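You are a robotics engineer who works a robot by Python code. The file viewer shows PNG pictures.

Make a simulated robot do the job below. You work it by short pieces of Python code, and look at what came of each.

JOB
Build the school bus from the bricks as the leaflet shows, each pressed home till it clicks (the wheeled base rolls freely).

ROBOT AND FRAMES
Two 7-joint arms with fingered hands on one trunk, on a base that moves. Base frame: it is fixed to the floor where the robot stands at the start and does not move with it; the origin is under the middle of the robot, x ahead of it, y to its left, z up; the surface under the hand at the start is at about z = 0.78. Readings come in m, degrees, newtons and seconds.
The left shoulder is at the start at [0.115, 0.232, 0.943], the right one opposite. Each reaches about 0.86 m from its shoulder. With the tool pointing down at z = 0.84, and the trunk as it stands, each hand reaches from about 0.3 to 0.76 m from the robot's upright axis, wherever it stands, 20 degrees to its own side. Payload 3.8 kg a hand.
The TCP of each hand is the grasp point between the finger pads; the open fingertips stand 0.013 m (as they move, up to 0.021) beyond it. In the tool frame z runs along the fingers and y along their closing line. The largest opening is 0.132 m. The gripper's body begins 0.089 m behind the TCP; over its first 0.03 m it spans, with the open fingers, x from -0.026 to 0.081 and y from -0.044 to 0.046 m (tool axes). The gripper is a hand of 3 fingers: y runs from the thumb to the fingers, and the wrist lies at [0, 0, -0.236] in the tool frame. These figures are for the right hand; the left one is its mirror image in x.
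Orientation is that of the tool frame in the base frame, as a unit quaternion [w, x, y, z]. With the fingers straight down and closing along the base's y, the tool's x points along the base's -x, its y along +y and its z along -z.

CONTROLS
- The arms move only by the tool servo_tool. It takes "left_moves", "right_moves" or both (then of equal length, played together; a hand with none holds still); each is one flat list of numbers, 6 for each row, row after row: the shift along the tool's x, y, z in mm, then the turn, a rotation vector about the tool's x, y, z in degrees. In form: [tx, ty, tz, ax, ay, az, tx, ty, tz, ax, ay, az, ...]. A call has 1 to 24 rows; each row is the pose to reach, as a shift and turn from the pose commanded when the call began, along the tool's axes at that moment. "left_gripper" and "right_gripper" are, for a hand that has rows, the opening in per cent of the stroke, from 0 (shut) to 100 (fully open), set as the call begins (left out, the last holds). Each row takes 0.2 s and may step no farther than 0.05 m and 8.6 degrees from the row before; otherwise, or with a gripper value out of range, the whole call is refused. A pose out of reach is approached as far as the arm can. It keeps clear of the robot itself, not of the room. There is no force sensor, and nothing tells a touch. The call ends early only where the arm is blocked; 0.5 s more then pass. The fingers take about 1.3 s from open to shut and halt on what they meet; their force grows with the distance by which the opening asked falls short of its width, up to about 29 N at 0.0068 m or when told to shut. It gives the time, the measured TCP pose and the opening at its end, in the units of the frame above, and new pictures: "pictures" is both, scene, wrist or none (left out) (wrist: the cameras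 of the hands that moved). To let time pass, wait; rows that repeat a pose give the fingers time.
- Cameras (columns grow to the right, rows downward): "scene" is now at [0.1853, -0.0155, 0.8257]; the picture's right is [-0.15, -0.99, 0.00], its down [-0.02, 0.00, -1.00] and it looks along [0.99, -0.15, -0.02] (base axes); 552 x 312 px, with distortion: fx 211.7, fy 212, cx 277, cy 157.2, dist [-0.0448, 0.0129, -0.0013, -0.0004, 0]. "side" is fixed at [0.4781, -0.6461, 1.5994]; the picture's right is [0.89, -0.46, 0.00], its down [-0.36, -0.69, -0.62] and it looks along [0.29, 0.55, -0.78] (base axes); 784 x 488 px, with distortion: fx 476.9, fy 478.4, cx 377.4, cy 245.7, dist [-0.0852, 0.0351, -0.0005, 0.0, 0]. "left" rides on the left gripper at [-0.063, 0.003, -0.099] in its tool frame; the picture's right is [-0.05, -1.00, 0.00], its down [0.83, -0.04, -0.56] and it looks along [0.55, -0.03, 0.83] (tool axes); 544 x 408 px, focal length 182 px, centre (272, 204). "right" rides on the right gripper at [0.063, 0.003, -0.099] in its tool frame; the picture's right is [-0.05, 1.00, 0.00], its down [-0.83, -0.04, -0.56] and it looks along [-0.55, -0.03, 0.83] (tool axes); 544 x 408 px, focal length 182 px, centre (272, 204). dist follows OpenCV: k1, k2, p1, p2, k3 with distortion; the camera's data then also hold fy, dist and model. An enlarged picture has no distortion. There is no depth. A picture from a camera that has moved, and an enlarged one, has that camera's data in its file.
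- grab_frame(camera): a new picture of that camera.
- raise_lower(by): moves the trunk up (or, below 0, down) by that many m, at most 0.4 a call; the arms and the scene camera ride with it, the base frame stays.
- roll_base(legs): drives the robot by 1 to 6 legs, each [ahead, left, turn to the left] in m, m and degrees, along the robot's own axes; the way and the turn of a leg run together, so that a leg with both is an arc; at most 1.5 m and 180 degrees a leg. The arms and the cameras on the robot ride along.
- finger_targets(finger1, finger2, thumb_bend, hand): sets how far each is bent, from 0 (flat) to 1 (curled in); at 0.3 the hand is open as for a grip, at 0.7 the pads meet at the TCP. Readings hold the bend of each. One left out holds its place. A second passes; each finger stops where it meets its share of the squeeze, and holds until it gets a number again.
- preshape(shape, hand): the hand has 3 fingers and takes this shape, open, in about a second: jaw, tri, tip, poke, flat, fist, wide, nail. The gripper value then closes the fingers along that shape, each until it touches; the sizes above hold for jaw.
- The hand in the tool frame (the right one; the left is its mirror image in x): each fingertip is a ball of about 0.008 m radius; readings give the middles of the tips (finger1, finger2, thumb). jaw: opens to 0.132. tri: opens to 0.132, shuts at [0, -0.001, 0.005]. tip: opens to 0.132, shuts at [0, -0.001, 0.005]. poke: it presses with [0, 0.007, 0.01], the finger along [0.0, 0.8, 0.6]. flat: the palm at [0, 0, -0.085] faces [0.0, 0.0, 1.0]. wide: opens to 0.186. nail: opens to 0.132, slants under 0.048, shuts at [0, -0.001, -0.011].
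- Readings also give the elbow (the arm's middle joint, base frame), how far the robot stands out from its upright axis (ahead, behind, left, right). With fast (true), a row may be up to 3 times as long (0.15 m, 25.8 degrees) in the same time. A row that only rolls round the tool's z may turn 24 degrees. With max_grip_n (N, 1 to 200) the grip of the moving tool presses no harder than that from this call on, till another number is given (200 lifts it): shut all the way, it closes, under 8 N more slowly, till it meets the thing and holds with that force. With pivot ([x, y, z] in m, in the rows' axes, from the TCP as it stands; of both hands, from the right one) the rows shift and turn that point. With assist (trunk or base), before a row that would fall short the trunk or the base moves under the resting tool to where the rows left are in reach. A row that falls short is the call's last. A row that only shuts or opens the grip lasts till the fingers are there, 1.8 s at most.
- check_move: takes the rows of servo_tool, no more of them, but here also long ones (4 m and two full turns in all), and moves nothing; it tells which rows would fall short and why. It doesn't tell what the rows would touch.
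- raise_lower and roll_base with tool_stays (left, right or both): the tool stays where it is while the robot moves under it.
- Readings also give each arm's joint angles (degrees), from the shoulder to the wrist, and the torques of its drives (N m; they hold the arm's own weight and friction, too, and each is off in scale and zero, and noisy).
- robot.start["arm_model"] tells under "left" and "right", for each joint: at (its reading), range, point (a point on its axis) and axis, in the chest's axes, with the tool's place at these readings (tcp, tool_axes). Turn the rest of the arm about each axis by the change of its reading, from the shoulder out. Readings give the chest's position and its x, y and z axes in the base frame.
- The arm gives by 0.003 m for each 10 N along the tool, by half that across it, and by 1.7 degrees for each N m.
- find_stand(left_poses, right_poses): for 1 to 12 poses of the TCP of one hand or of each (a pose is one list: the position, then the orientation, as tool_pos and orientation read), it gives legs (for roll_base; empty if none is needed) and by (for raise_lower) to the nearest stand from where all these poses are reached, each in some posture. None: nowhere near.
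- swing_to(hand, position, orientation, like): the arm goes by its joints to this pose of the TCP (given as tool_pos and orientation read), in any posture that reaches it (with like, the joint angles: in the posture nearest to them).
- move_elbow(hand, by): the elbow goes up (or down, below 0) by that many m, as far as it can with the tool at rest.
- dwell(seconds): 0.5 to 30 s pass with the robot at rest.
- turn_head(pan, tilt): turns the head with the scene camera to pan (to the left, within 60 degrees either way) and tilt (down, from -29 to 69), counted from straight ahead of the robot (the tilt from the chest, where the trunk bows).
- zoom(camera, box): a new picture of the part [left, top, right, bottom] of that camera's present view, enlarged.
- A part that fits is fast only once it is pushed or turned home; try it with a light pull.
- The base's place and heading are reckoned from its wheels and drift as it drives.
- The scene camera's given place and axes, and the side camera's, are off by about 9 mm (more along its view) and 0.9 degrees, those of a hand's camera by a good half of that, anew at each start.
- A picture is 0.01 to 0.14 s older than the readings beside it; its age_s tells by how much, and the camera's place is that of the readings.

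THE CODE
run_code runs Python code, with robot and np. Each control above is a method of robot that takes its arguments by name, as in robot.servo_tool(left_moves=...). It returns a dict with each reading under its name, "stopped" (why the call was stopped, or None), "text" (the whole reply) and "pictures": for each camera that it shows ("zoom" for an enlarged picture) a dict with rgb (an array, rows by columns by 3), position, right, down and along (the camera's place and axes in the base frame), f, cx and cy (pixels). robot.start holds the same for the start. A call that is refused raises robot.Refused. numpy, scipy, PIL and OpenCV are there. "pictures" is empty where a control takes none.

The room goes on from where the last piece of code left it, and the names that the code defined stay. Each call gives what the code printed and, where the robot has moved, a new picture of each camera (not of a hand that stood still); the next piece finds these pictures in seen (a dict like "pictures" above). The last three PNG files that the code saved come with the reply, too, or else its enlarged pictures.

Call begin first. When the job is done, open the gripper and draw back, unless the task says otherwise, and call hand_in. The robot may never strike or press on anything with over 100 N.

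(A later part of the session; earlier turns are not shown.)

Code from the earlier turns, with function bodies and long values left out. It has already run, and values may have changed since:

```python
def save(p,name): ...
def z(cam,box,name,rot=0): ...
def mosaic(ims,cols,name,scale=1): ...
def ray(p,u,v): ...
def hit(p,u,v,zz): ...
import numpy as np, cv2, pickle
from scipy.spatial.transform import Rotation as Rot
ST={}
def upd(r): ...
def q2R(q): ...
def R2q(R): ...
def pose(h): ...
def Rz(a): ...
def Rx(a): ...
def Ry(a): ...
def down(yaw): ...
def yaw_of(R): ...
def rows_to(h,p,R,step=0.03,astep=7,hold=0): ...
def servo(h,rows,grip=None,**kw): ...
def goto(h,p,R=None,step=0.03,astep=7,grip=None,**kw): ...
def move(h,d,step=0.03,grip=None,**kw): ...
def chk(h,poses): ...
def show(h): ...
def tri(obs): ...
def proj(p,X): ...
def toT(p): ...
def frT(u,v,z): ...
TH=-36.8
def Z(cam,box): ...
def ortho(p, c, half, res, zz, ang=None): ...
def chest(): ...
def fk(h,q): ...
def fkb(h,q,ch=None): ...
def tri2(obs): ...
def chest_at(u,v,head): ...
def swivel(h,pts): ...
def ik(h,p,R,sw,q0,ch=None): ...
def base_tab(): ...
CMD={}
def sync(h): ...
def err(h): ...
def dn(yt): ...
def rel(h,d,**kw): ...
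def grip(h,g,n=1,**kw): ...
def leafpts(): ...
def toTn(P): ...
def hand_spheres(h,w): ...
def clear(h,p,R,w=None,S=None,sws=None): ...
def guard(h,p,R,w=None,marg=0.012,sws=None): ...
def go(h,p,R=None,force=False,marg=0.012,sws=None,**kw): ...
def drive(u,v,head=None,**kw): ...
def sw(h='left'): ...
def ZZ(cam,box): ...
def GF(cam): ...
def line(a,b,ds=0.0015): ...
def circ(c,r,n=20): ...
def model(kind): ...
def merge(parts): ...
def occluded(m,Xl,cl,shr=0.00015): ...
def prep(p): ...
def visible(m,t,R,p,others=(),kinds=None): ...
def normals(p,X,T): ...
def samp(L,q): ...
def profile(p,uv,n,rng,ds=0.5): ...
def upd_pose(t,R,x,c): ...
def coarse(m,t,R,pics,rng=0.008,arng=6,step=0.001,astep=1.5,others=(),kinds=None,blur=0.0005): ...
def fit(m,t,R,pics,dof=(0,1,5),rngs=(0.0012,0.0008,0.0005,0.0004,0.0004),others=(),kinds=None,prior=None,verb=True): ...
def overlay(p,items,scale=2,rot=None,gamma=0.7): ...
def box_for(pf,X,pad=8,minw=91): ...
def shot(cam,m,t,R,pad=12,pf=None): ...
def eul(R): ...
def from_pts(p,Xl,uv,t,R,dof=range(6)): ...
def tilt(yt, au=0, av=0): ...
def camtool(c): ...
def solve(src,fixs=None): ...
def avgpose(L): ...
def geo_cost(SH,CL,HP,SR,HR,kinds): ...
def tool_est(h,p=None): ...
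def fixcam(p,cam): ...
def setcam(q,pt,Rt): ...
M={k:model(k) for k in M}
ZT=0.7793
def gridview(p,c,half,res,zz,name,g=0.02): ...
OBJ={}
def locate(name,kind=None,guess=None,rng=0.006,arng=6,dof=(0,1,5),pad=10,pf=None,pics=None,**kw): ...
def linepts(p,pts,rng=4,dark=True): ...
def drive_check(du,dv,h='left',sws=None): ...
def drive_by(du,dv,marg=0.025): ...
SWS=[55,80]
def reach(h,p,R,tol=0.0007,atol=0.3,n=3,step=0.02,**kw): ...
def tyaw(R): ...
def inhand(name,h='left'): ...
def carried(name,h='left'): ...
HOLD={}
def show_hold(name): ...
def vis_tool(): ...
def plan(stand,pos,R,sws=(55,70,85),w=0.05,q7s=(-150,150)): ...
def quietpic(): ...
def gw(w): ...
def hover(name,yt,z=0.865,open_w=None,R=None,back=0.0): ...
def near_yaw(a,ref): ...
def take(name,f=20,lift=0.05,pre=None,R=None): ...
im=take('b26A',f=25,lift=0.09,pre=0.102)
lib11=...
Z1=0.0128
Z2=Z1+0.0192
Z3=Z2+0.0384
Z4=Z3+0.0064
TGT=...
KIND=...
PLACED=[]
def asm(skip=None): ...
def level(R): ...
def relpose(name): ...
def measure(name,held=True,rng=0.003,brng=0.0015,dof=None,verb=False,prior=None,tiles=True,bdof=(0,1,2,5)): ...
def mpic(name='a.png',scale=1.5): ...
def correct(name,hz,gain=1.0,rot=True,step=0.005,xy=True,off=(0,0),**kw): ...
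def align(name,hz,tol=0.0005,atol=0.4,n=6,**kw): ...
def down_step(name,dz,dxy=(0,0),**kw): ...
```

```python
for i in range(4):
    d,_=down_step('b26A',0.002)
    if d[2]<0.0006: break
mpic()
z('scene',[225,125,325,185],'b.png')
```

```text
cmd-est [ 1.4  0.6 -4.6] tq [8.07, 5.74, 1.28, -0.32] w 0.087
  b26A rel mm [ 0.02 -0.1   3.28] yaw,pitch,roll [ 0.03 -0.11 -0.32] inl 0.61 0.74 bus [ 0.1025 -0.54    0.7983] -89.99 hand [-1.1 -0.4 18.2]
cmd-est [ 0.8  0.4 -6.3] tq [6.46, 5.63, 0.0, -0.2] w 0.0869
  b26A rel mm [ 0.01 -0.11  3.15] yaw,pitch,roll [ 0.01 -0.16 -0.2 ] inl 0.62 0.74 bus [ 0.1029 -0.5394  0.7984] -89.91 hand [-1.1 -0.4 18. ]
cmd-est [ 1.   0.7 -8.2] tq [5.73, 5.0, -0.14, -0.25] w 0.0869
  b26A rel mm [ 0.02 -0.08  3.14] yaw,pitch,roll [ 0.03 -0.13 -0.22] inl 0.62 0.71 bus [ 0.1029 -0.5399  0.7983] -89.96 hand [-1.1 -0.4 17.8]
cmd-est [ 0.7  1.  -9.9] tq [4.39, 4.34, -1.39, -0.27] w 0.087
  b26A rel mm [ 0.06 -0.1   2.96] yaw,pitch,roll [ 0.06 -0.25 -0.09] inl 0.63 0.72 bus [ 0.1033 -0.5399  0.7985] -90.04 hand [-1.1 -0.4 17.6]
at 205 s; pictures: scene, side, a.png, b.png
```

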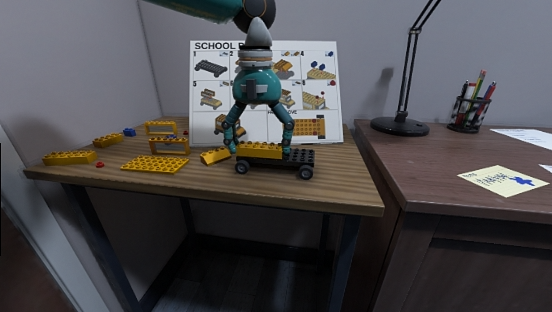

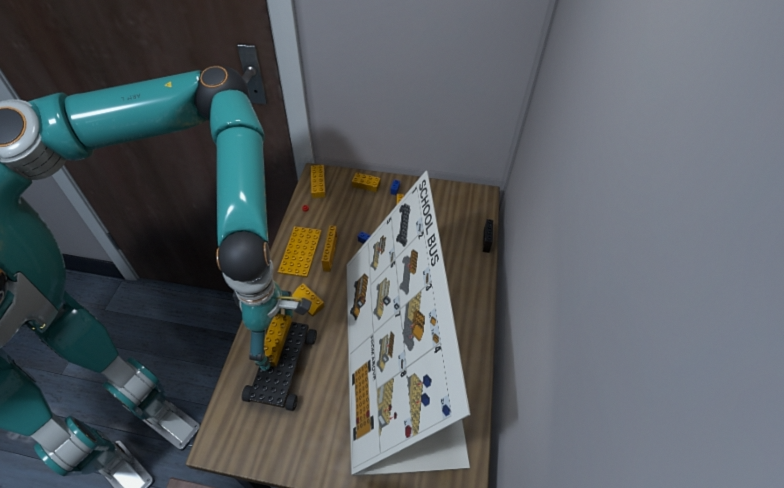

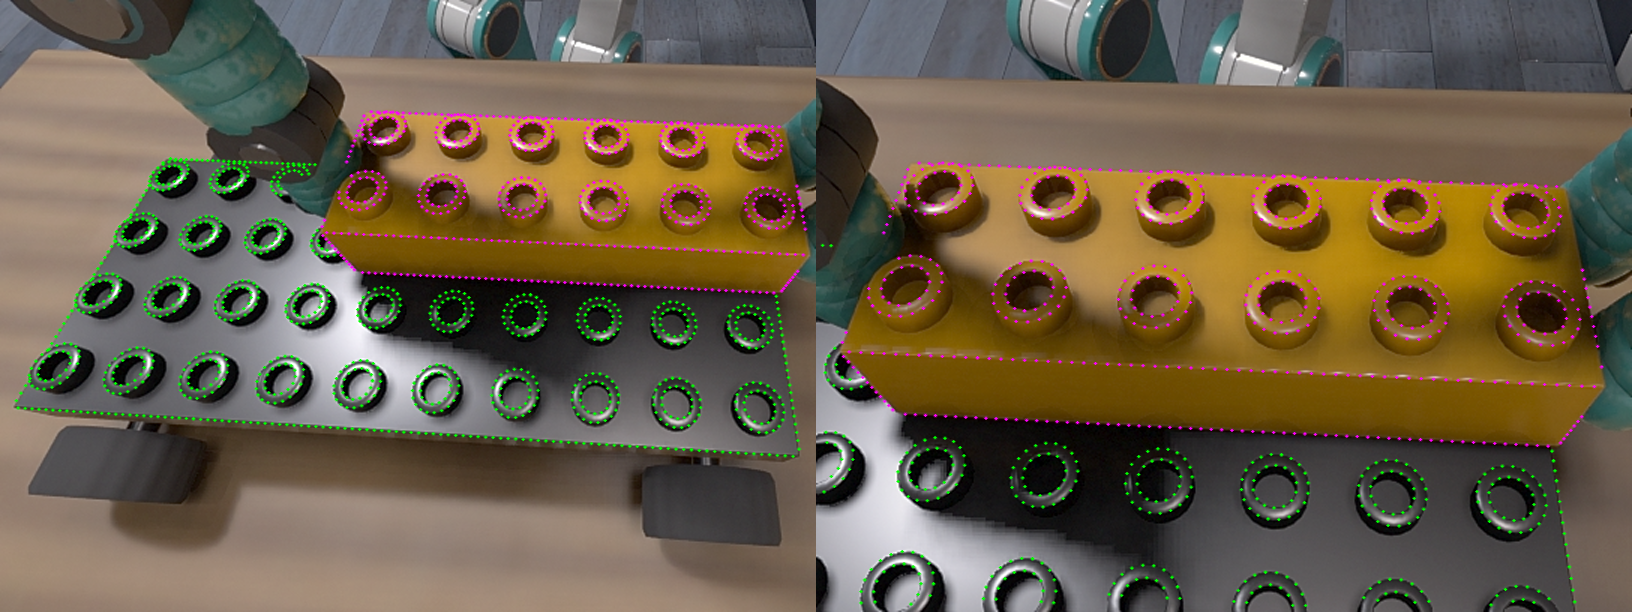

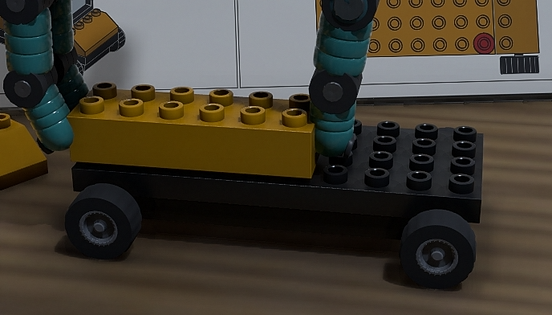

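```python
def jac(h):
    q=np.array(ST[h+'_joint angles'],float);p0=fkb(h,q)[0]
    return np.array([(fkb(h,q+np.eye(7)[i]*0.01)[0]-p0)/np.radians(0.01) for i in range(7)])
TQ0=np.array([11.2,7.5,4.05,-0.1,0,0,0])
def force(h='left'):
    J=jac(h)[:4];dt=(np.array(ST[h+'_joint torques'])-TQ0)[:4]
    return -float(J[:,2]@dt/(J[:,2]@J[:,2]))
print(jac('left')[:4],force())
def down_step(name,dz,dxy=(0,0),**kw):
    Rb=OBJ['base'][2]
    go('left',CMD['left'][0]+Rb@np.array([dxy[0],dxy[1],-dz]),step=0.001,hold=2,quiet=True,sws=SWS)
    print('cmd-est',((CMD['left'][0]-tool_est('left')[0])*1000).round(1),'F %.1f'%force(),'w',ST['left_width'],end=' ')
    return measure(name,rng=0.002,**kw)
for i in range(4):
    d,_=down_step('b26A',0.002)
    if d[2]<0.0006 or force()>42: break
mpic()
z('scene',[225,125,325,185],'b.png')
```

```text
[[ 0.0146 -0.3468  0.4147]
 [ 0.4332  0.2035  0.1469]
 [-0.0478 -0.3167  0.3164]
 [-0.3538  0.0847 -0.0109]] 17.043791583458514
cmd-est [  1.1   2.2 -10.9] F 20.2 w 0.0864   b26A rel mm [ 0.05 -0.11  2.75] yaw,pitch,roll [ 0.09 -0.4  -0.65] inl 0.62 0.73 bus [ 0.1034 -0.5413  0.7982] -89.98 hand [-0.8 -0.6 17.2]
cmd-est [  2.4   2.2 -13.3] F 21.0 w 0.0863   b26A rel mm [ 0.04 -0.1   2.73] yaw,pitch,roll [ 0.06 -0.36 -0.91] inl 0.61 0.74 bus [ 0.1023 -0.5421  0.7987] -89.96 hand [-0.7 -0.6 17.1]
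cmd-est [  1.4   1.5 -13.4] F 21.8 w 0.0863   b26A rel mm [ 0.02 -0.1   0.63] yaw,pitch,roll [-0.01 -0.44 -1.25] inl 0.60 0.71 bus [ 0.1027 -0.5411  0.7989] -89.98 hand [-0.8 -0.6 17. ]
cmd-est [  1.2   1.8 -14.6] F 25.2 w 0.086   b26A rel mm [ 0.03 -0.06  0.3 ] yaw,pitch,roll [-0.03 -0.36 -0.3 ] inl 0.59 0.70 bus [ 0.1033 -0.5412  0.7988] -89.91 hand [-1.  -0.7 16.7]
at 208 s; pictures: scene, left, side, a.png, b.png
```

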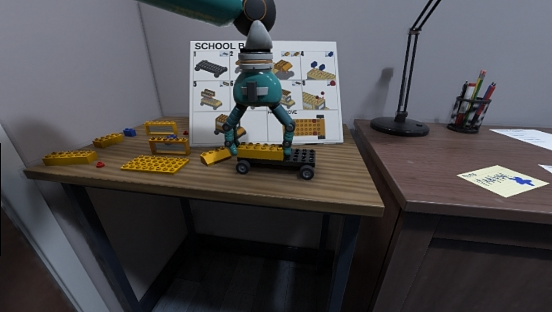

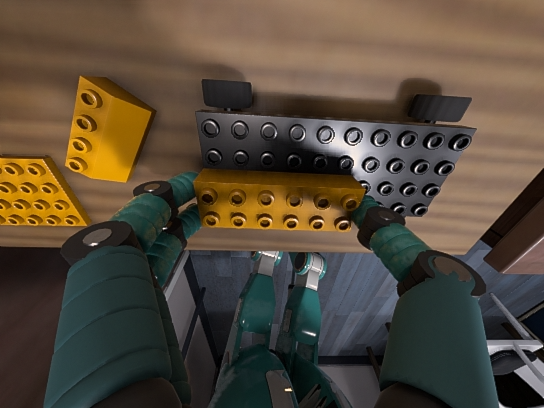

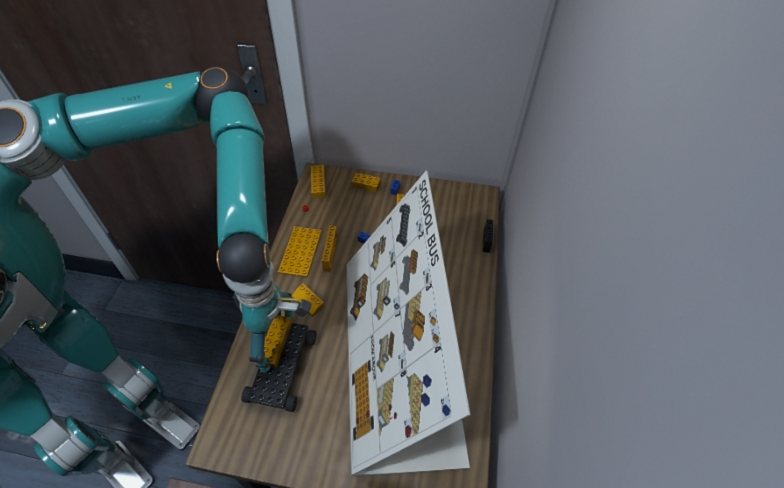

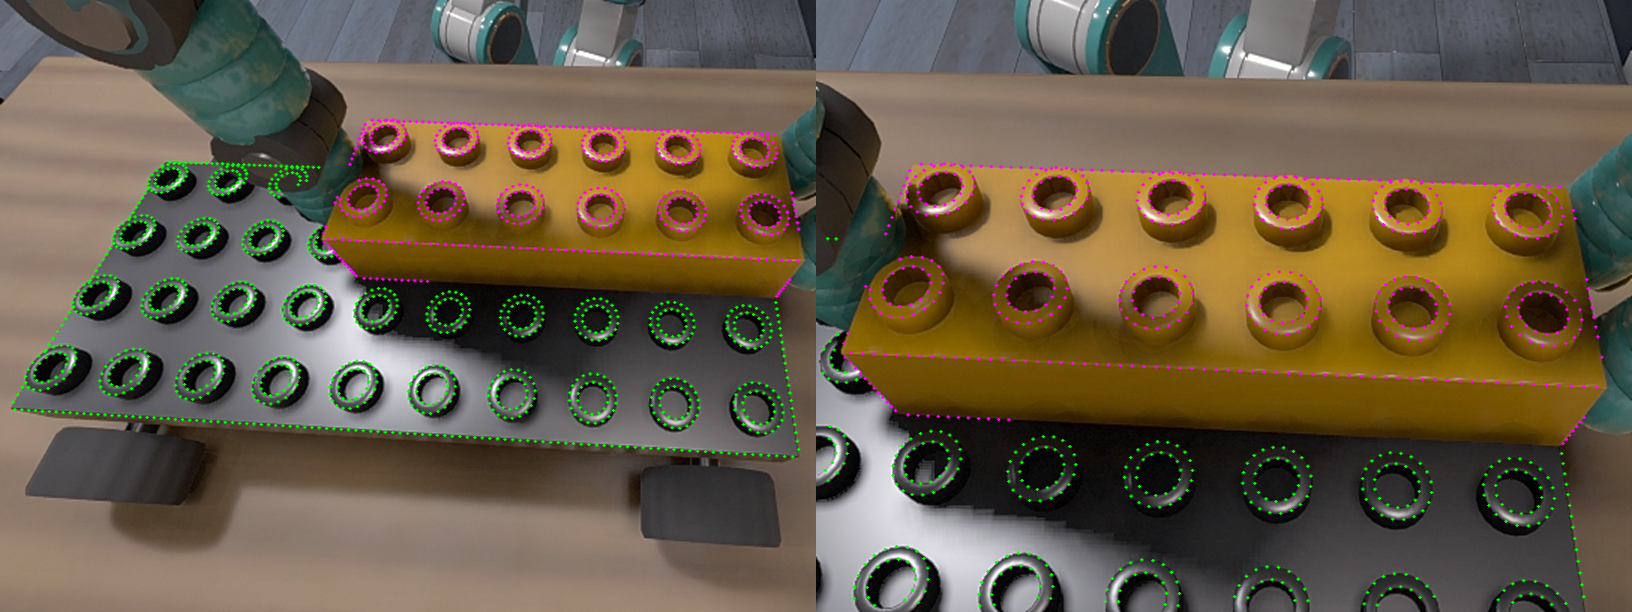

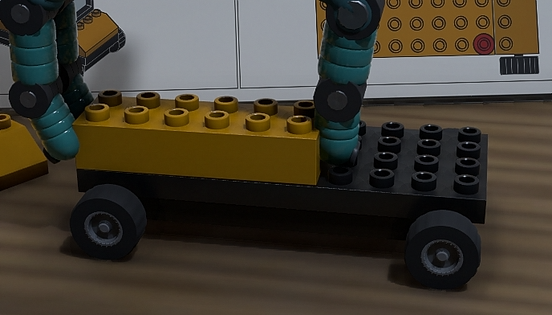

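```python
def unload(rest=0.001):
    pe,Re=tool_est('left');c=CMD['left'][0]
    go('left',pe+[0,0,-rest],step=0.003,hold=2,quiet=True,sws=SWS)
def release(w,lift=0.03):
    unload()
    grip('left',gw(w-0.006));grip('left',gw(w))
    rel('left',[0,0,0.008],step=0.004,sws=SWS,quiet=True)
    rel('left',[0,0,lift-0.008],step=0.012,sws=SWS,hold=2)
release(0.11)
measure('b26A',held=False,rng=0.004)
mpic()
z('scene',[225,125,325,185],'b.png')
```

```text
width 0.1047 tips [[-0.0117, 0.0605, 0.0042], [0.0123, 0.0588, 0.0054], [-0.0008, -0.0614, 0.0043]]
width 0.109 tips [[-0.0118, 0.0629, 0.0055], [0.0116, 0.0622, 0.0048], [0.0005, -0.0653, 0.0038]]
left at [ 0.0857 -0.5094  0.8559] err [-0.8 -0.6 -1.7] [ 0.12 -0.03  0.11] elb [-0.04 -0.24  1.16] J [ 92  79 -78 104 -88  76 -19]
  b26A rel mm [-6.89 -0.13 -0.19] yaw,pitch,roll [ 0.07 -0.48 -0.18] inl 0.29 0.29 bus [ 0.1032 -0.5467  0.7986] -89.92 hand
at 214 s; pictures: scene, left, side, a.png, b.png
```

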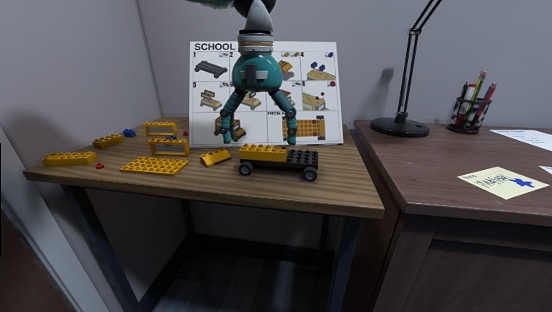

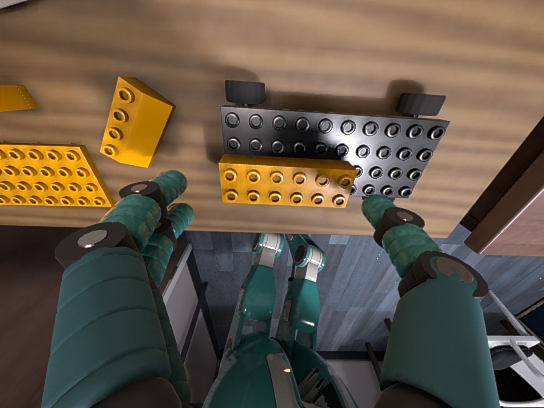

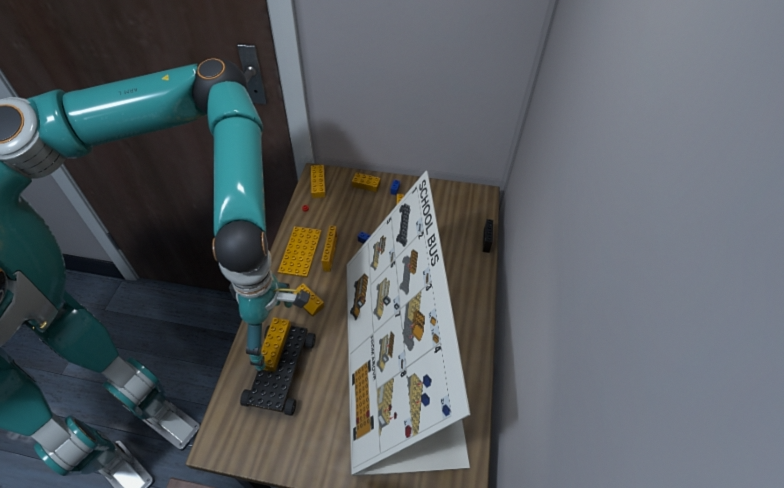

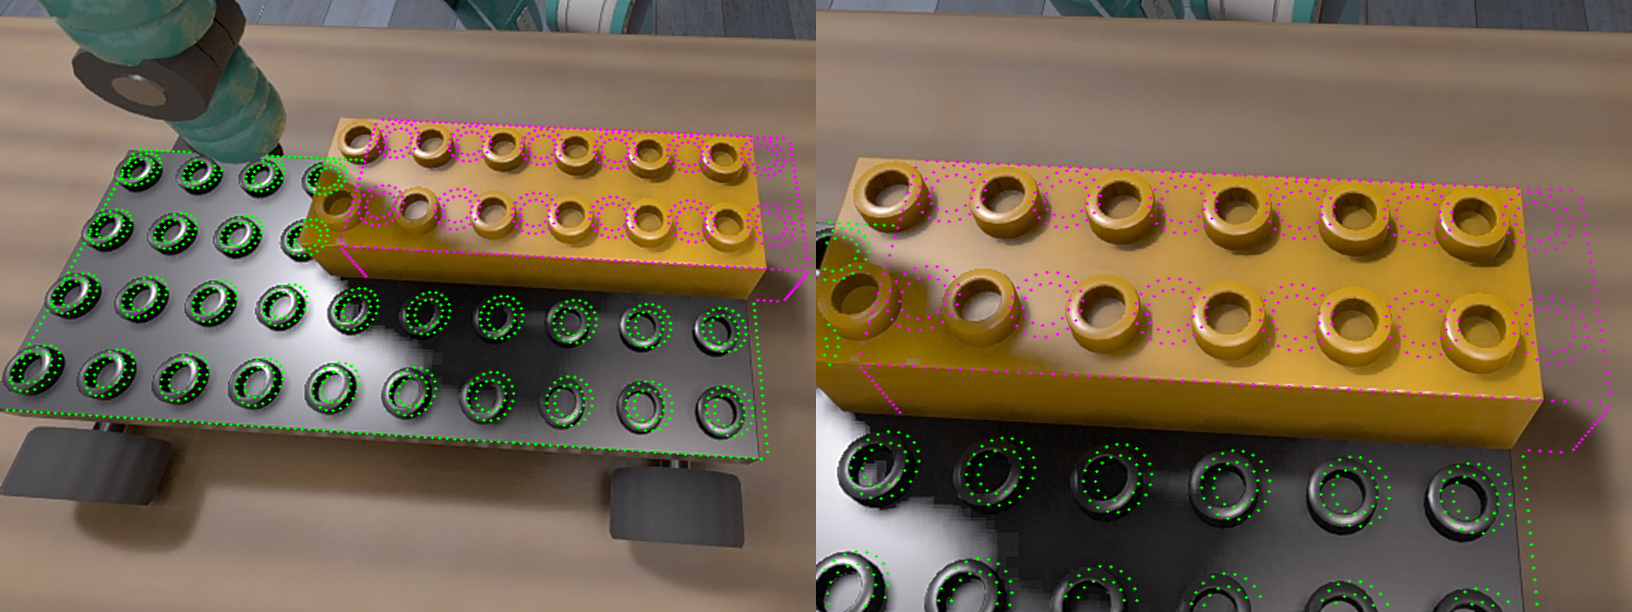

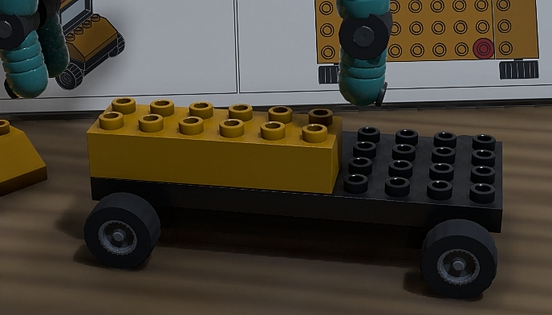

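```python
lib12=r'''
def jfield(p,sg):
    prep(p);gx=cv2.Sobel(p['L'],cv2.CV_32F,1,0)/8;gy=cv2.Sobel(p['L'],cv2.CV_32F,0,1)/8
    J=np.stack([(gx*gx).sum(2),(gx*gy).sum(2),(gy*gy).sum(2)],2);mag=np.sqrt(J[...,0]+J[...,2])
    J=J/(mag+1e-6)[...,None]**2*np.tanh(mag/0.35)[...,None];J[p['mask']]=0
    J[:2]=0;J[-2:]=0;J[:,:2]=0;J[:,-2:]=0
    return cv2.GaussianBlur(J,(0,0),sg)
def find_bus(extra=(),others=(),rx=0.03,ry=0.004,verb=True):
    _,tb,Rb=OBJ['base'];Rb=level(Rb)
    A=merge([(M['base'],(0,0,0))]+[(M[KIND[n]],TGT[n]) for n in PLACED]+[(M[KIND[n]],np.array(TGT[n])+[0,0,dz]) for n,dz in extra])
    pf=GF('left');X=A['X']@Rb.T+tb;X=X[visible(A,tb,Rb,pf)]
    p=ZZ('left',box_for(pf,np.vstack([X+Rb[:,0]*0.015,X-Rb[:,0]*0.015]),6))
    J=jfield(p,max(0.8,0.0005*p['f']/np.linalg.norm(tb-p['position'])));res=[]
    for x0 in np.arange(-rx,rx+1e-9,0.004):
        t=tb+Rb[:,0]*x0;idx=np.where(visible(A,t,Rb,p,others))[0]
        DX=np.array([[x,y,0] for x in (-0.0015,-0.0005,0.0005,0.0015) for y in np.arange(-ry,ry+1e-9,0.001)])@Rb.T
        X=A['X'][idx]@Rb.T+t;uv,n=normals(p,X,A['T'][idx]@Rb.T)
        j=samp(J,proj(p,(X[None]+DX[:,None]).reshape(-1,3)).reshape(len(DX),len(X),2))
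        sc=((j[...,0]-j[...,2])*(n[:,0]**2-n[:,1]**2)+4*j[...,1]*n[:,0]*n[:,1]).sum(1)/len(idx)
        res.append((sc.max(),x0,t+DX[sc.argmax()]))
    res.sort(key=lambda r:-r[0]);t=res[0][2];second=[r for r in res if abs(r[1]-res[0][1])>0.009][0]
    t,R=coarse(A,t,Rb,[p],rng=0.002,arng=3,others=others)
    t,R=fit(A,t,R,[p],dof=(0,1,2,5),others=others,verb=False)
    if verb: print('  bus',toT(t),tyaw(R),'moved',((Rb.T@(t-tb))*1000).round(1),'score %.2f next %.2f inl %.2f'%(res[0][0],second[0],fit.info['inl']))
    OBJ['base']=('base',t,R);find_bus.im=lambda s=1.5:overlay(p,[(A,t,R)]+list(others),s)
def inspect(name,dz=0.0,dof=None,find=True,**kw):
    if find: find_bus(extra=[] if name in PLACED else [(name,dz)])
    _,tb,Rb=OBJ['base'];OBJ[name]=(KIND[name],tb+Rb@(np.array(TGT[name])+[0,0,dz]),Rb)
    return measure(name,held=False,rng=0.001,brng=0.001,dof=dof,**kw)
'''
exec(lib12)
OBJ['base']=('base',OBJ['base'][1],Rz(TH-90))
inspect('b26A');inspect('b26A',find=False)
mpic()
```

```text
bus [ 0.1033 -0.5483  0.7989] -90.0 moved [1.6 0.1 0.3] score 0.69 next 0.54 inl 0.64
  b26A rel mm [0.13 0.03 0.17] yaw,pitch,roll [ 0.05 -0.43  0.11] inl 0.63 0.74 bus [ 0.1034 -0.5483  0.7989] -89.95 hand 
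  b26A rel mm [0.12 0.02 0.16] yaw,pitch,roll [ 0.05 -0.43  0.1 ] inl 0.61 0.74 bus [ 0.1034 -0.5483  0.7989] -89.95 hand
at 214 s; pictures: a.png
```

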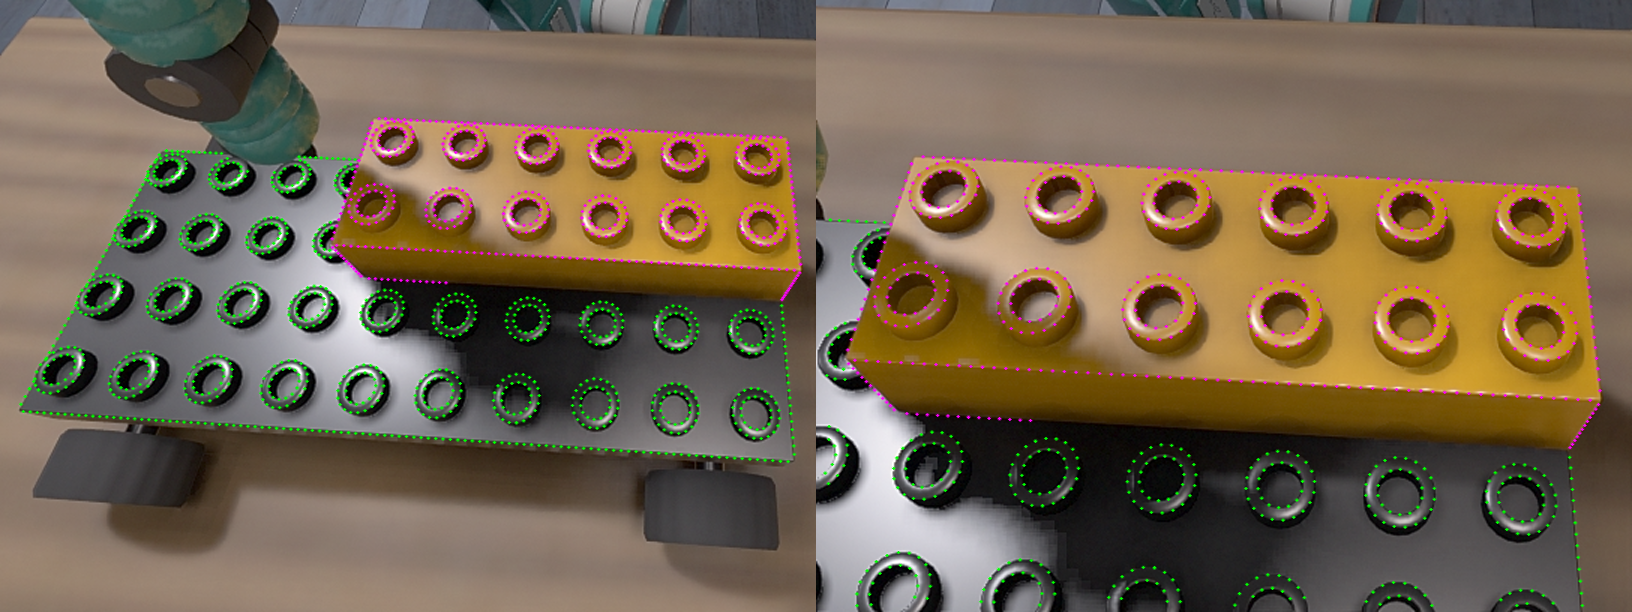

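```python
def force3(h='left'):
    J=jac(h)[:4];dt=(np.array(ST[h+'_joint torques'])-TQ0)[:4]
    return -float(J[:,2]@dt/(J[:,2]@J[:,2]))
def busp(x,y,zz):
    _,tb,Rb=OBJ['base'];return tb+Rb@np.array([x,y,zz])
def press(x,y,ztop,yt,F=30,maxdef=0.02,tipz=0.012,up=0.025,dstep=0.003,R=None,approach=True):
    global TQ0
    R=dn(yt) if R is None else R
    p=busp(x,y,ztop+0.004+tipz)
    if approach:
        reach('left',p+[0,0,0.008],R,tol=0.0012,atol=0.5,n=2)
    go('left',CMD['left'][0]-[0,0,0.004],step=0.002,hold=2,quiet=True,sws=SWS)
    TQ0=np.array(ST['left_joint torques']);d0=CMD['left'][0][2]-pose('left')[0][2];log=[]
    for i in range(16):
        go('left',CMD['left'][0]-[0,0,dstep],step=0.0015,hold=1,quiet=True,sws=SWS)
        de=d0-(CMD['left'][0][2]-pose('left')[0][2]);f=force();log.append((round(float(pose('left')[0][2]-p[2])*1000,1),round(float(de)*1000,1),round(f)))
        if f>=F or de>maxdef or pose('left')[0][2]<p[2]-0.016: break
    upd(robot.dwell(seconds=0.5))
    print('press (z,deflection,F)',log,'tips',ST['left_fingertips']);press.pic=z('scene',SBOX,None)[1]
    unload(0.0)
    rel('left',[0,0,0.004],step=0.002,sws=SWS,quiet=True)
    rel('left',[0,0,up],step=0.01,sws=SWS,hold=2,quiet=True)
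SBOX=[225,120,335,182]
go('left',CMD['left'][0]+[0,0,0.015],dn(45),grip=0,sws=SWS)
go('left',busp(-0.012,-0.016,Z2+0.035),dn(90),sws=SWS)
print(ST['left_fingertips'])
find_bus(extra=[('b26A',0)])
press(-0.008,-0.016,Z2,90,F=28)
press.pic.save('b.png')
grip('left',60)
inspect('b26A');mpic()
```

```text
left at [ 0.0861 -0.5079  0.8704] err [ 0.4  0.3 -2.2] [0.34 0.02 0.18] elb [-0.04 -0.24  1.16] J [ 92  79 -77 104 -86  79  25]
left at [ 0.0885 -0.5353  0.8655] err [ 1.5  0.1 -0.4] [ 0.21 -0.15 -0.07] elb [-0.03 -0.27  1.16] J [ 94  74 -78 101 -87  79  72]
[[-0.0114, 0.0, 0.004], [0.012, -0.0001, 0.0043], [0.0006, -0.0028, 0.0021]]
  bus [ 0.1028 -0.548   0.7985] -89.99 moved [-0.3 -0.6 -0.5] score 0.56 next 0.45 inl 0.58
left at [ 0.0868 -0.5408  0.8539] off [-0.5 -0.7 -0.6] 0.26 n 2 elb [-0.03 -0.27  1.15] J [ 93  73 -78 101 -88  78  73]
press (z,deflection,F) [(1.6, 0.8, 1), (-1.4, 0.8, 4), (-1.4, 3.8, 7), (-1.2, 7.0, 10), (-1.5, 9.7, 16), (-1.5, 12.7, 20), (-1.5, 15.7, 23), (-1.7, 18.5, 29)] tips [[-0.0121, 0.0007, 0.0029], [0.0114, -0.0003, 0.0032], [0.0, -0.0021, 0.0008]]
width 0.0784 tips [[-0.0116, 0.0485, 0.0047], [0.0122, 0.0474, 0.0046], [-0.0002, -0.0487, 0.0041]]
  bus [ 0.103  -0.5533  0.798 ] -89.98 moved [ 5.3  0.2 -0.5] score 0.64 next 0.49 inl 0.63
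  b26A rel mm [ 0.23  0.14 -0.19] yaw,pitch,roll [ 0.02 -0.24 -0.09] inl 0.62 0.69 bus [ 0.1029 -0.5531  0.7982] -89.96 hand
at 235 s; pictures: scene, left, side, b.png, a.png
```

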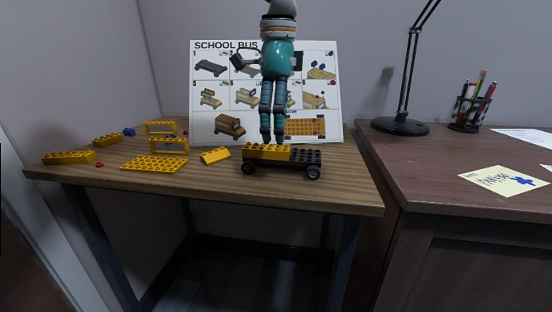

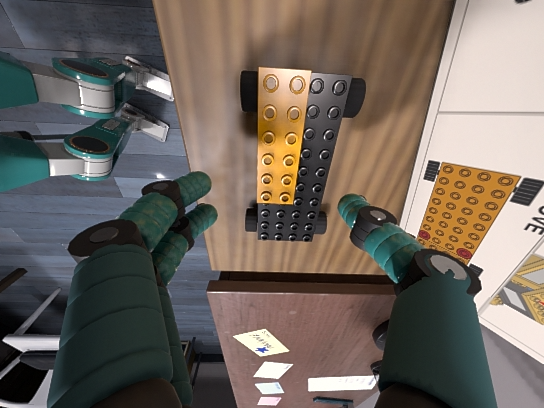

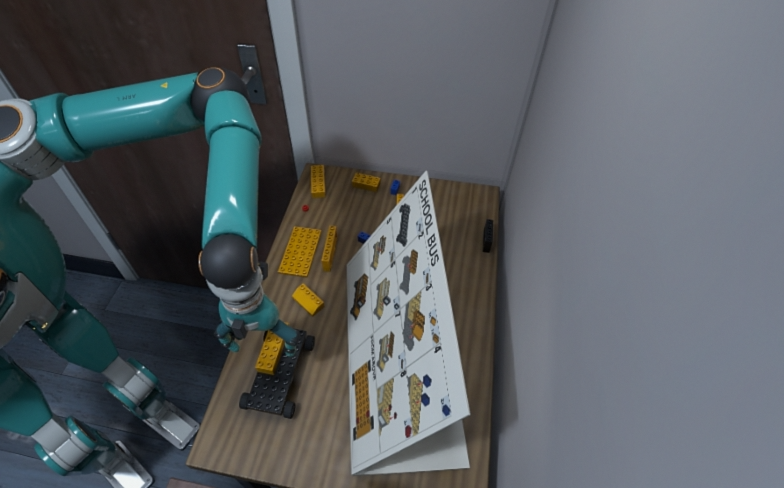

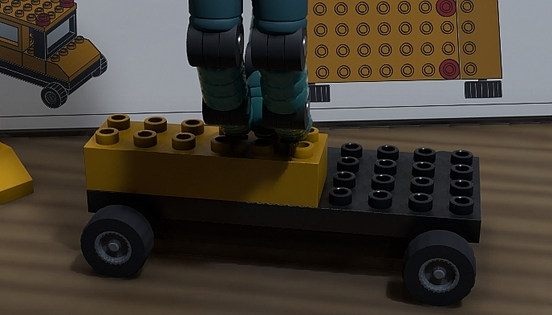

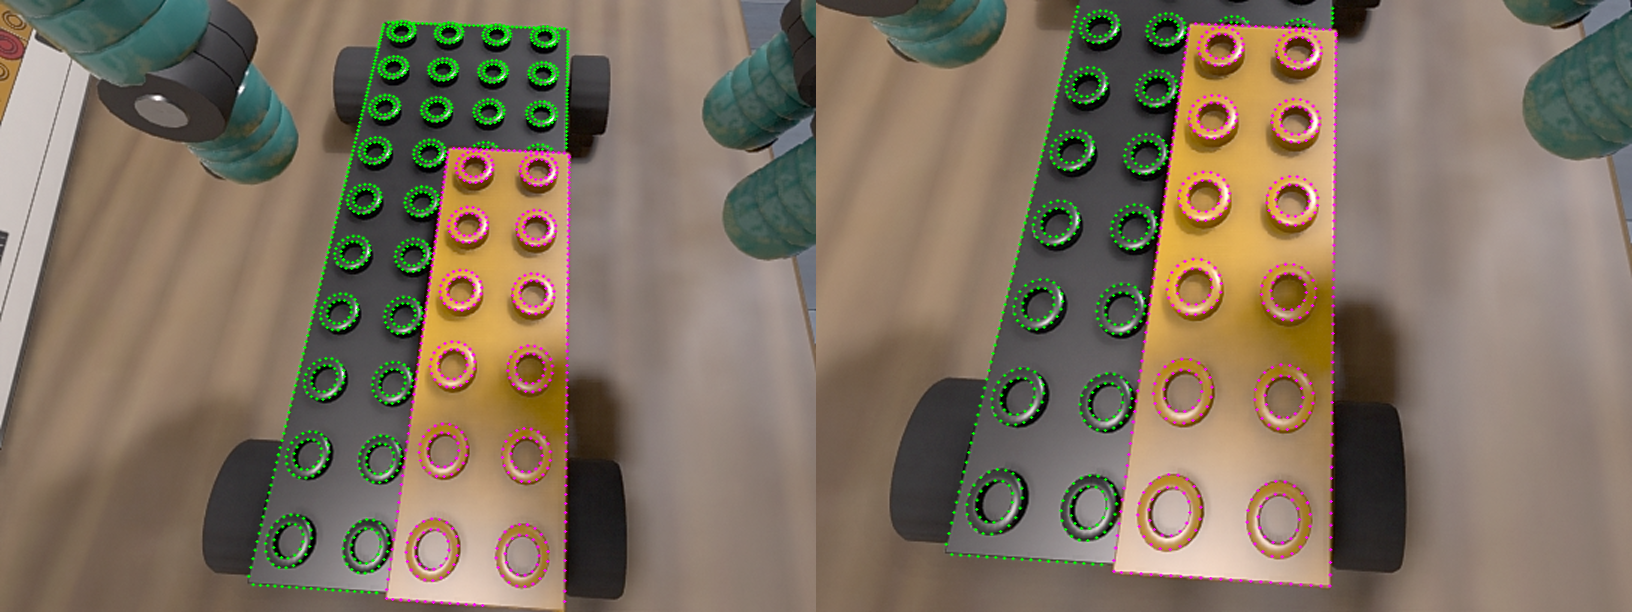

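```python
PLACED.append('b26A')
go('left',frT(0.08,-0.45,0.90),dn(95),sws=SWS,grip=gw(0.05))
go('left',frT(0.06,-0.25,0.89),dn(107)@Ry(-15),sws=SWS)
go('left',frT(0.05,-0.10,0.86),dn(107)@Ry(-15),sws=[55,75],hold=2);print(sw())
im=locate('b26B','b26',(0.044,-0.058,-73.3),rng=0.008,dof=(0,1,2,5));im.resize((1088,816)).save('a.png')
print(clear('left',*pose('left'),sws=[sw()]))
```

```text
left at [ 0.0801 -0.4522  0.8981] err [-1.2 -1.8 -1.9] [ 0.16 -0.04 -0.15] elb [-0.07 -0.2   1.19] J [ 94  90 -77 109 -83  79  70]
left at [ 0.0582 -0.2534  0.8891] err [-3.5 -1.6 -0.9] [0.12 0.19 0.13] elb [-0.15 -0.13  1.21] J [ 84 108 -80 109 -86  84  63]
left at [ 0.0491 -0.0993  0.8592] err [-0.3  1.1 -0.8] [-0.04  0.22  0.12] elb [-0.19 -0.11  1.23] J [ 83 117 -96  96 -83  68  38]
54.1
fit b26 n 473/586 med 0.15 inl 0.80 sd(mm,mrad) [0.03 0.03 0.13 0.9 ]
   b26B [ 0.0436 -0.0612  0.7792] [-73.38   0.     0.  ]
({'hand-wall': np.float64(0.06627674730686606), 'hand-back': np.float64(0.39735564674065416), 'hand-leaf': np.float64(0.18512209389167897), 'hand-handle': np.float64(0.091032209332959), 'arm-wall': np.float64(0.07740661402128116), 'arm-back': np.float64(0.42229578790603295), 'arm-leaf': np.float64(0.23370164084909206), 'arm-handle': np.float64(0.10378554877121286)}, np.float64(0.45970189223190366))
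at 241 s; pictures: scene, left, side, a.png
```

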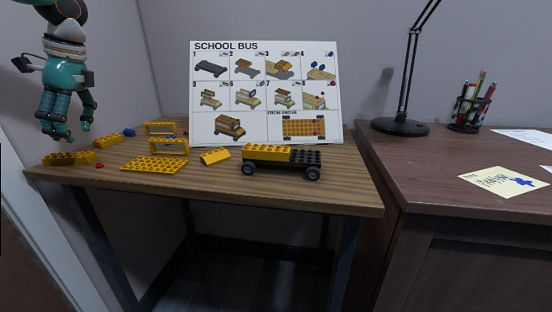

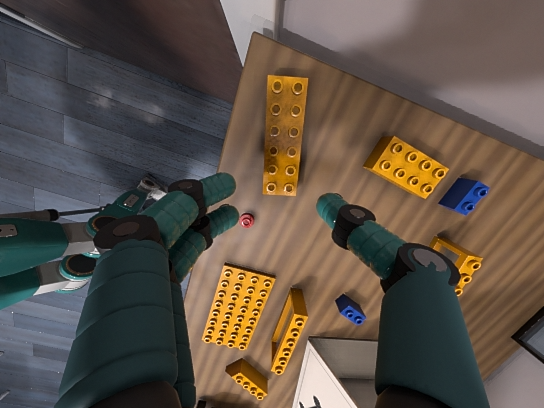

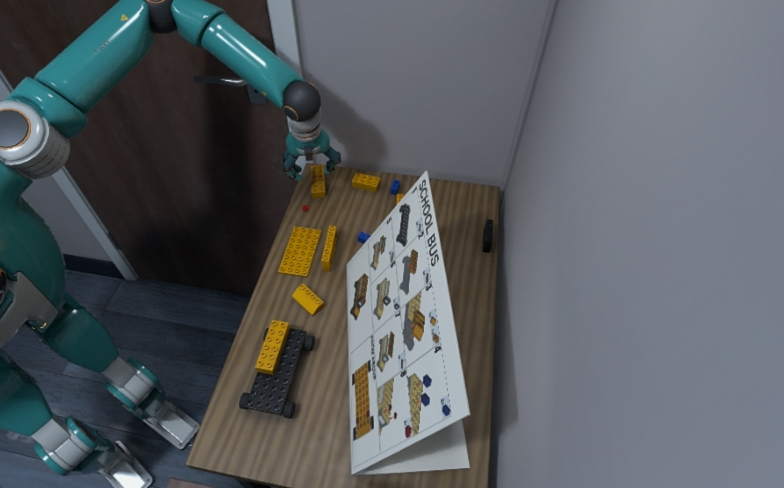

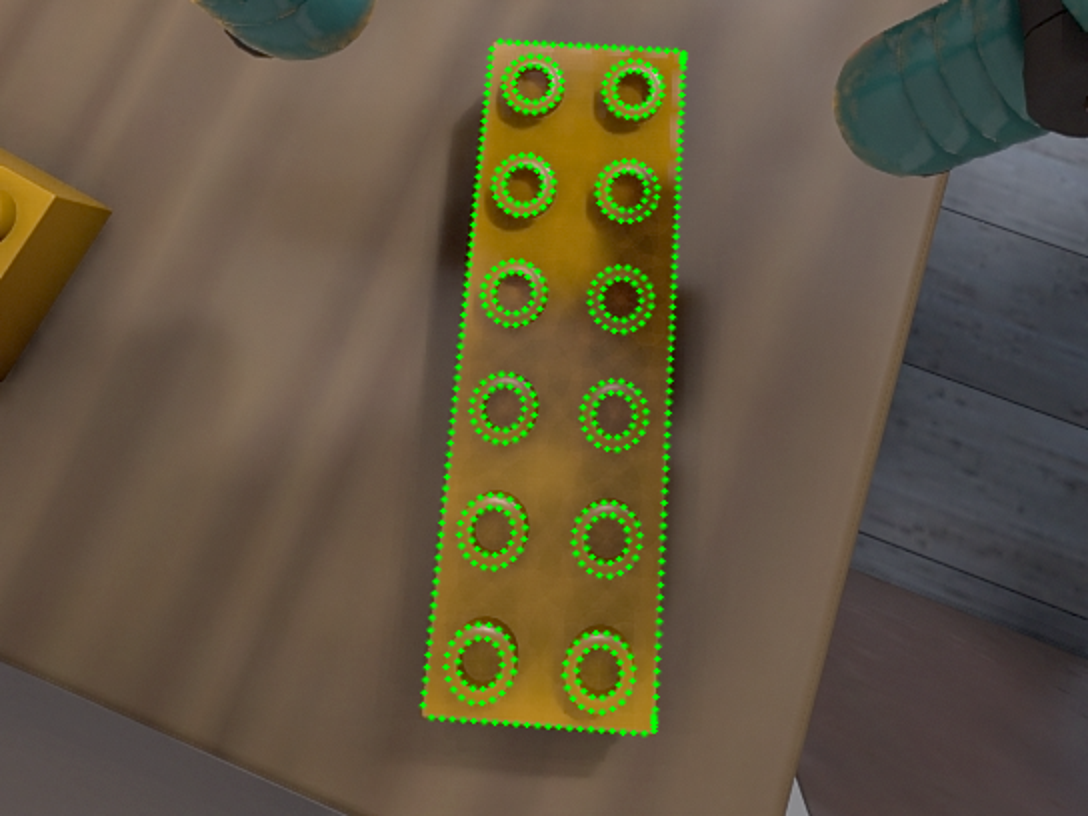

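```python
def gpose(name,R,h=0.0135,off=(0,0)):
    _,t,Ro=OBJ[name];c=np.r_[t[:2],ZT+h]+Ro@np.array([off[0],off[1],0]);return c-0.005*R[:,2]
_,t,R=OBJ['b26B'];Rg=dn(tyaw(R)+180)@Ry(-15);p=gpose('b26B',Rg,off=(0.005,0))
S2=[45,70]
reach('left',p+[0,0,0.03],Rg,tol=0.0015,n=2,sws=S2)
reach('left',p,Rg,tol=0.001,n=2,step=0.008,sws=S2)
SWS=S2
im=take('b26B',f=15,lift=0.04,pre=0.037);im.save('a.png')
```

```text
left at [ 0.0465 -0.067   0.8271] off [ 1.1 -0.5 -0.6] 0.18 n 2 elb [-0.18 -0.12  1.22] J [  79  115 -100   91  -81   60   34]
left at [ 0.0459 -0.0668  0.7981] off [0.7 0.1 0.4] 0.43 n 2 elb [-0.17 -0.12  1.21] J [  76  112 -101   90  -81   56   35]
width 0.0369 tips [[-0.0125, 0.0269, 0.0054], [0.0124, 0.0251, 0.0053], [0.0004, -0.0283, 0.004]]
width 0.0276 tips [[-0.012, 0.0209, 0.005], [0.0121, 0.0221, 0.0047], [0.0003, -0.0223, 0.0037]]
   in hand b26B [-0.7  0.7 19.8] [-179.9   -15.36   -0.21]
left at [ 0.0442 -0.0657  0.8382] err [-0.1  1.   0.6] [0.16 0.01 0.04] elb [-0.19 -0.12  1.23] J [ 78 117 -97  92 -81  62  34]
width 0.0276
fit b26 n 437/557 med 0.18 inl 0.75 sd(mm,mrad) [0.13 0.08 0.09 3.64 6.28 0.89]
   b26B [ 0.0428 -0.0604  0.8199] [-75.44  -0.26   0.64]
   in hand b26B [-0.5  0.1 19. ] [177.95 -15.62   1.01]
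at 249 s; pictures: scene, left, side, a.png
```

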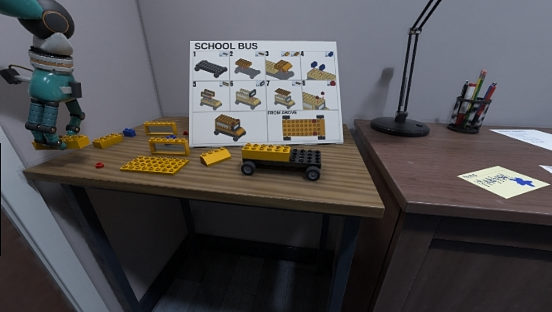

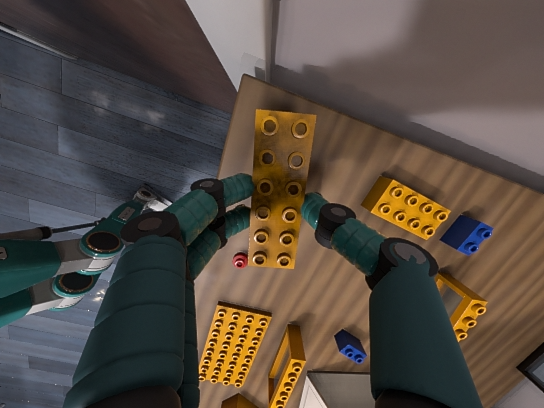

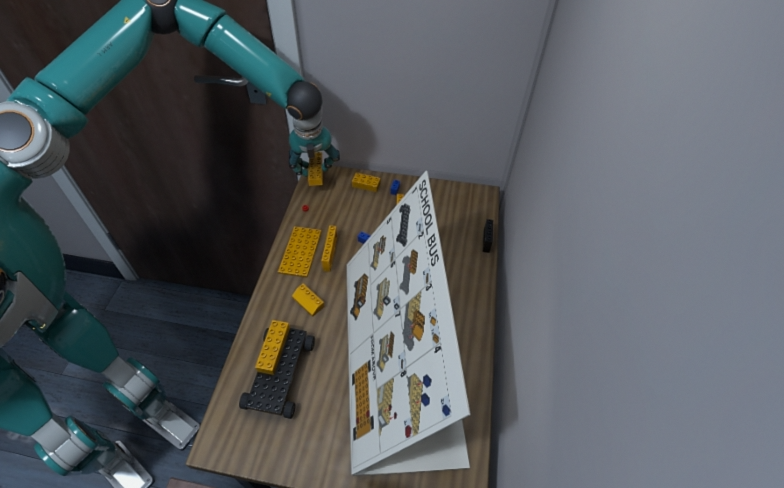

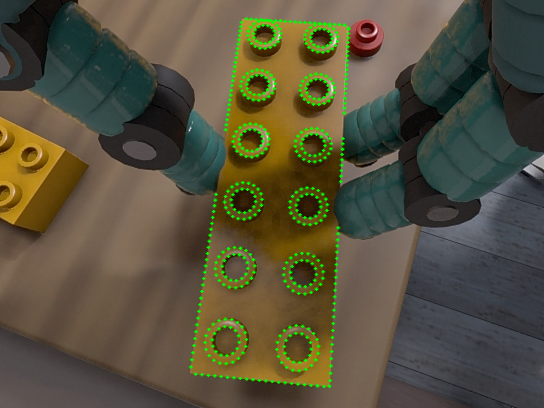

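```python
def tool_for(name,t,R):
    tl,Rl=HOLD[name];Rt=R@Rl.T;return t-Rt@tl,Rt
def setdown(name,u,v,yaw,w,hz=0.05,lift=0.05):
    Ro=Rz(TH+yaw);p,Rt=tool_for(name,frT(u,v,ZT),Ro)
    go('left',p+[0,0,hz],Rt,sws=SWS)
    reach('left',p+[0,0,0.006],Rt,tol=0.0012,n=2,step=0.01)
    rel('left',[0,0,p[2]-tool_est('left')[0][2]-0.0008],step=0.002,hold=2,sws=SWS)
    carried(name);OBJ[name]=(OBJ[name][0],np.r_[OBJ[name][1][:2],ZT],level(OBJ[name][2]))
    grip('left',gw(w-0.008));grip('left',gw(w))
    rel('left',[0,0,0.008],step=0.004,sws=SWS,quiet=True)
    rel('left',[0,0,lift-0.008],step=0.012,sws=SWS,hold=2)
SWS=[50,75]
setdown('b26B',0.16,-0.137,-40,0.046,hz=0.045,lift=0.06)
go('left',frT(0.16,-0.137,0.86),dn(50),grip=gw(0.114),sws=SWS,hold=2)
def approach(name,ref,dyaw=90,h=0.014,off=(0,0),tilt_=0,z1=0.03):
    locate(name,dof=(0,1,2,5))
    Rg=dn(near_yaw(tyaw(OBJ[name][2])+dyaw,ref))@Ry(-tilt_)
    reach('left',gpose(name,Rg,h,off)+[0,0,z1],Rg,tol=0.0015,n=2)
    im=locate(name,rng=0.002,arng=0,dof=(0,1,2,5));zb=OBJ[name][1][2]
    Rg=dn(near_yaw(tyaw(OBJ[name][2])+dyaw,ref))@Ry(-tilt_)
    reach('left',gpose(name,Rg,h+np.clip(zb-ZT,-0.0005,0.0005),off),Rg,tol=0.0009,step=0.008)
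    return im
approach('b26B',50,h=0.0145).save('a.png')
```

```text
left at [ 0.1631 -0.1405  0.8408] err [-1.3  0.7 -1.7] [0.15 0.1  0.  ] elb [-0.07 -0.19  1.15] J [ 83  88 -89  52 -73  84  56]
left at [ 0.1656 -0.1401  0.803 ] off [ 0.9 -0.4 -0.5] 0.38 n 2 elb [-0.07 -0.2   1.13] J [ 79  84 -89  48 -72  81  56]
left at [ 0.1654 -0.1394  0.798 ] err [ 0.6  0.1 -0.8] [0.32 0.12 0.13] elb [-0.06 -0.2   1.13] J [ 82  85 -95  48 -69  79  55]
width 0.0373 tips [[-0.0126, 0.0274, 0.0058], [0.0114, 0.0269, 0.0054], [0.0006, -0.0279, 0.0039]]
width 0.0446 tips [[-0.0123, 0.0319, 0.0058], [0.0121, 0.0316, 0.0047], [0.0001, -0.0314, 0.0047]]
left at [ 0.1638 -0.1422  0.8579] err [-2.3 -1.2 -0.9] [0.41 0.06 0.12] elb [-0.07 -0.19  1.16] J [ 89  90 -94  53 -72  86  57]
left at [ 0.1604 -0.1361  0.8585] err [ 0.8  0.5 -1.5] [-0.34 -0.04  0.01] elb [-0.13 -0.14  1.19] J [ 79 103 -86  68 -65  69 -36]
fit b26 n 517/663 med 0.21 inl 0.73 sd(mm,mrad) [0.04 0.03 0.1  0.71]
   b26B [ 0.1601 -0.1367  0.7786] [-39.42   0.     0.  ]
left at [ 0.161  -0.1369  0.8292] off [ 0.6 -0.7  0.4] 0.43 n 2 elb [-0.11 -0.15  1.18] J [ 79 100 -91  66 -62  65 -37]
fit b26 n 538/663 med 0.20 inl 0.77 sd(mm,mrad) [0.04 0.03 0.07 0.7 ]
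   b26B [ 0.1608 -0.1368  0.7799] [-39.43   0.     0.  ]
left at [ 0.1605 -0.1371  0.7993] off [-0.4 -0.1 -0. ] 0.22 n 1 elb [-0.11 -0.15  1.17] J [ 75  98 -91  65 -61  61 -38]
at 265 s; pictures: scene, left, side, a.png
```

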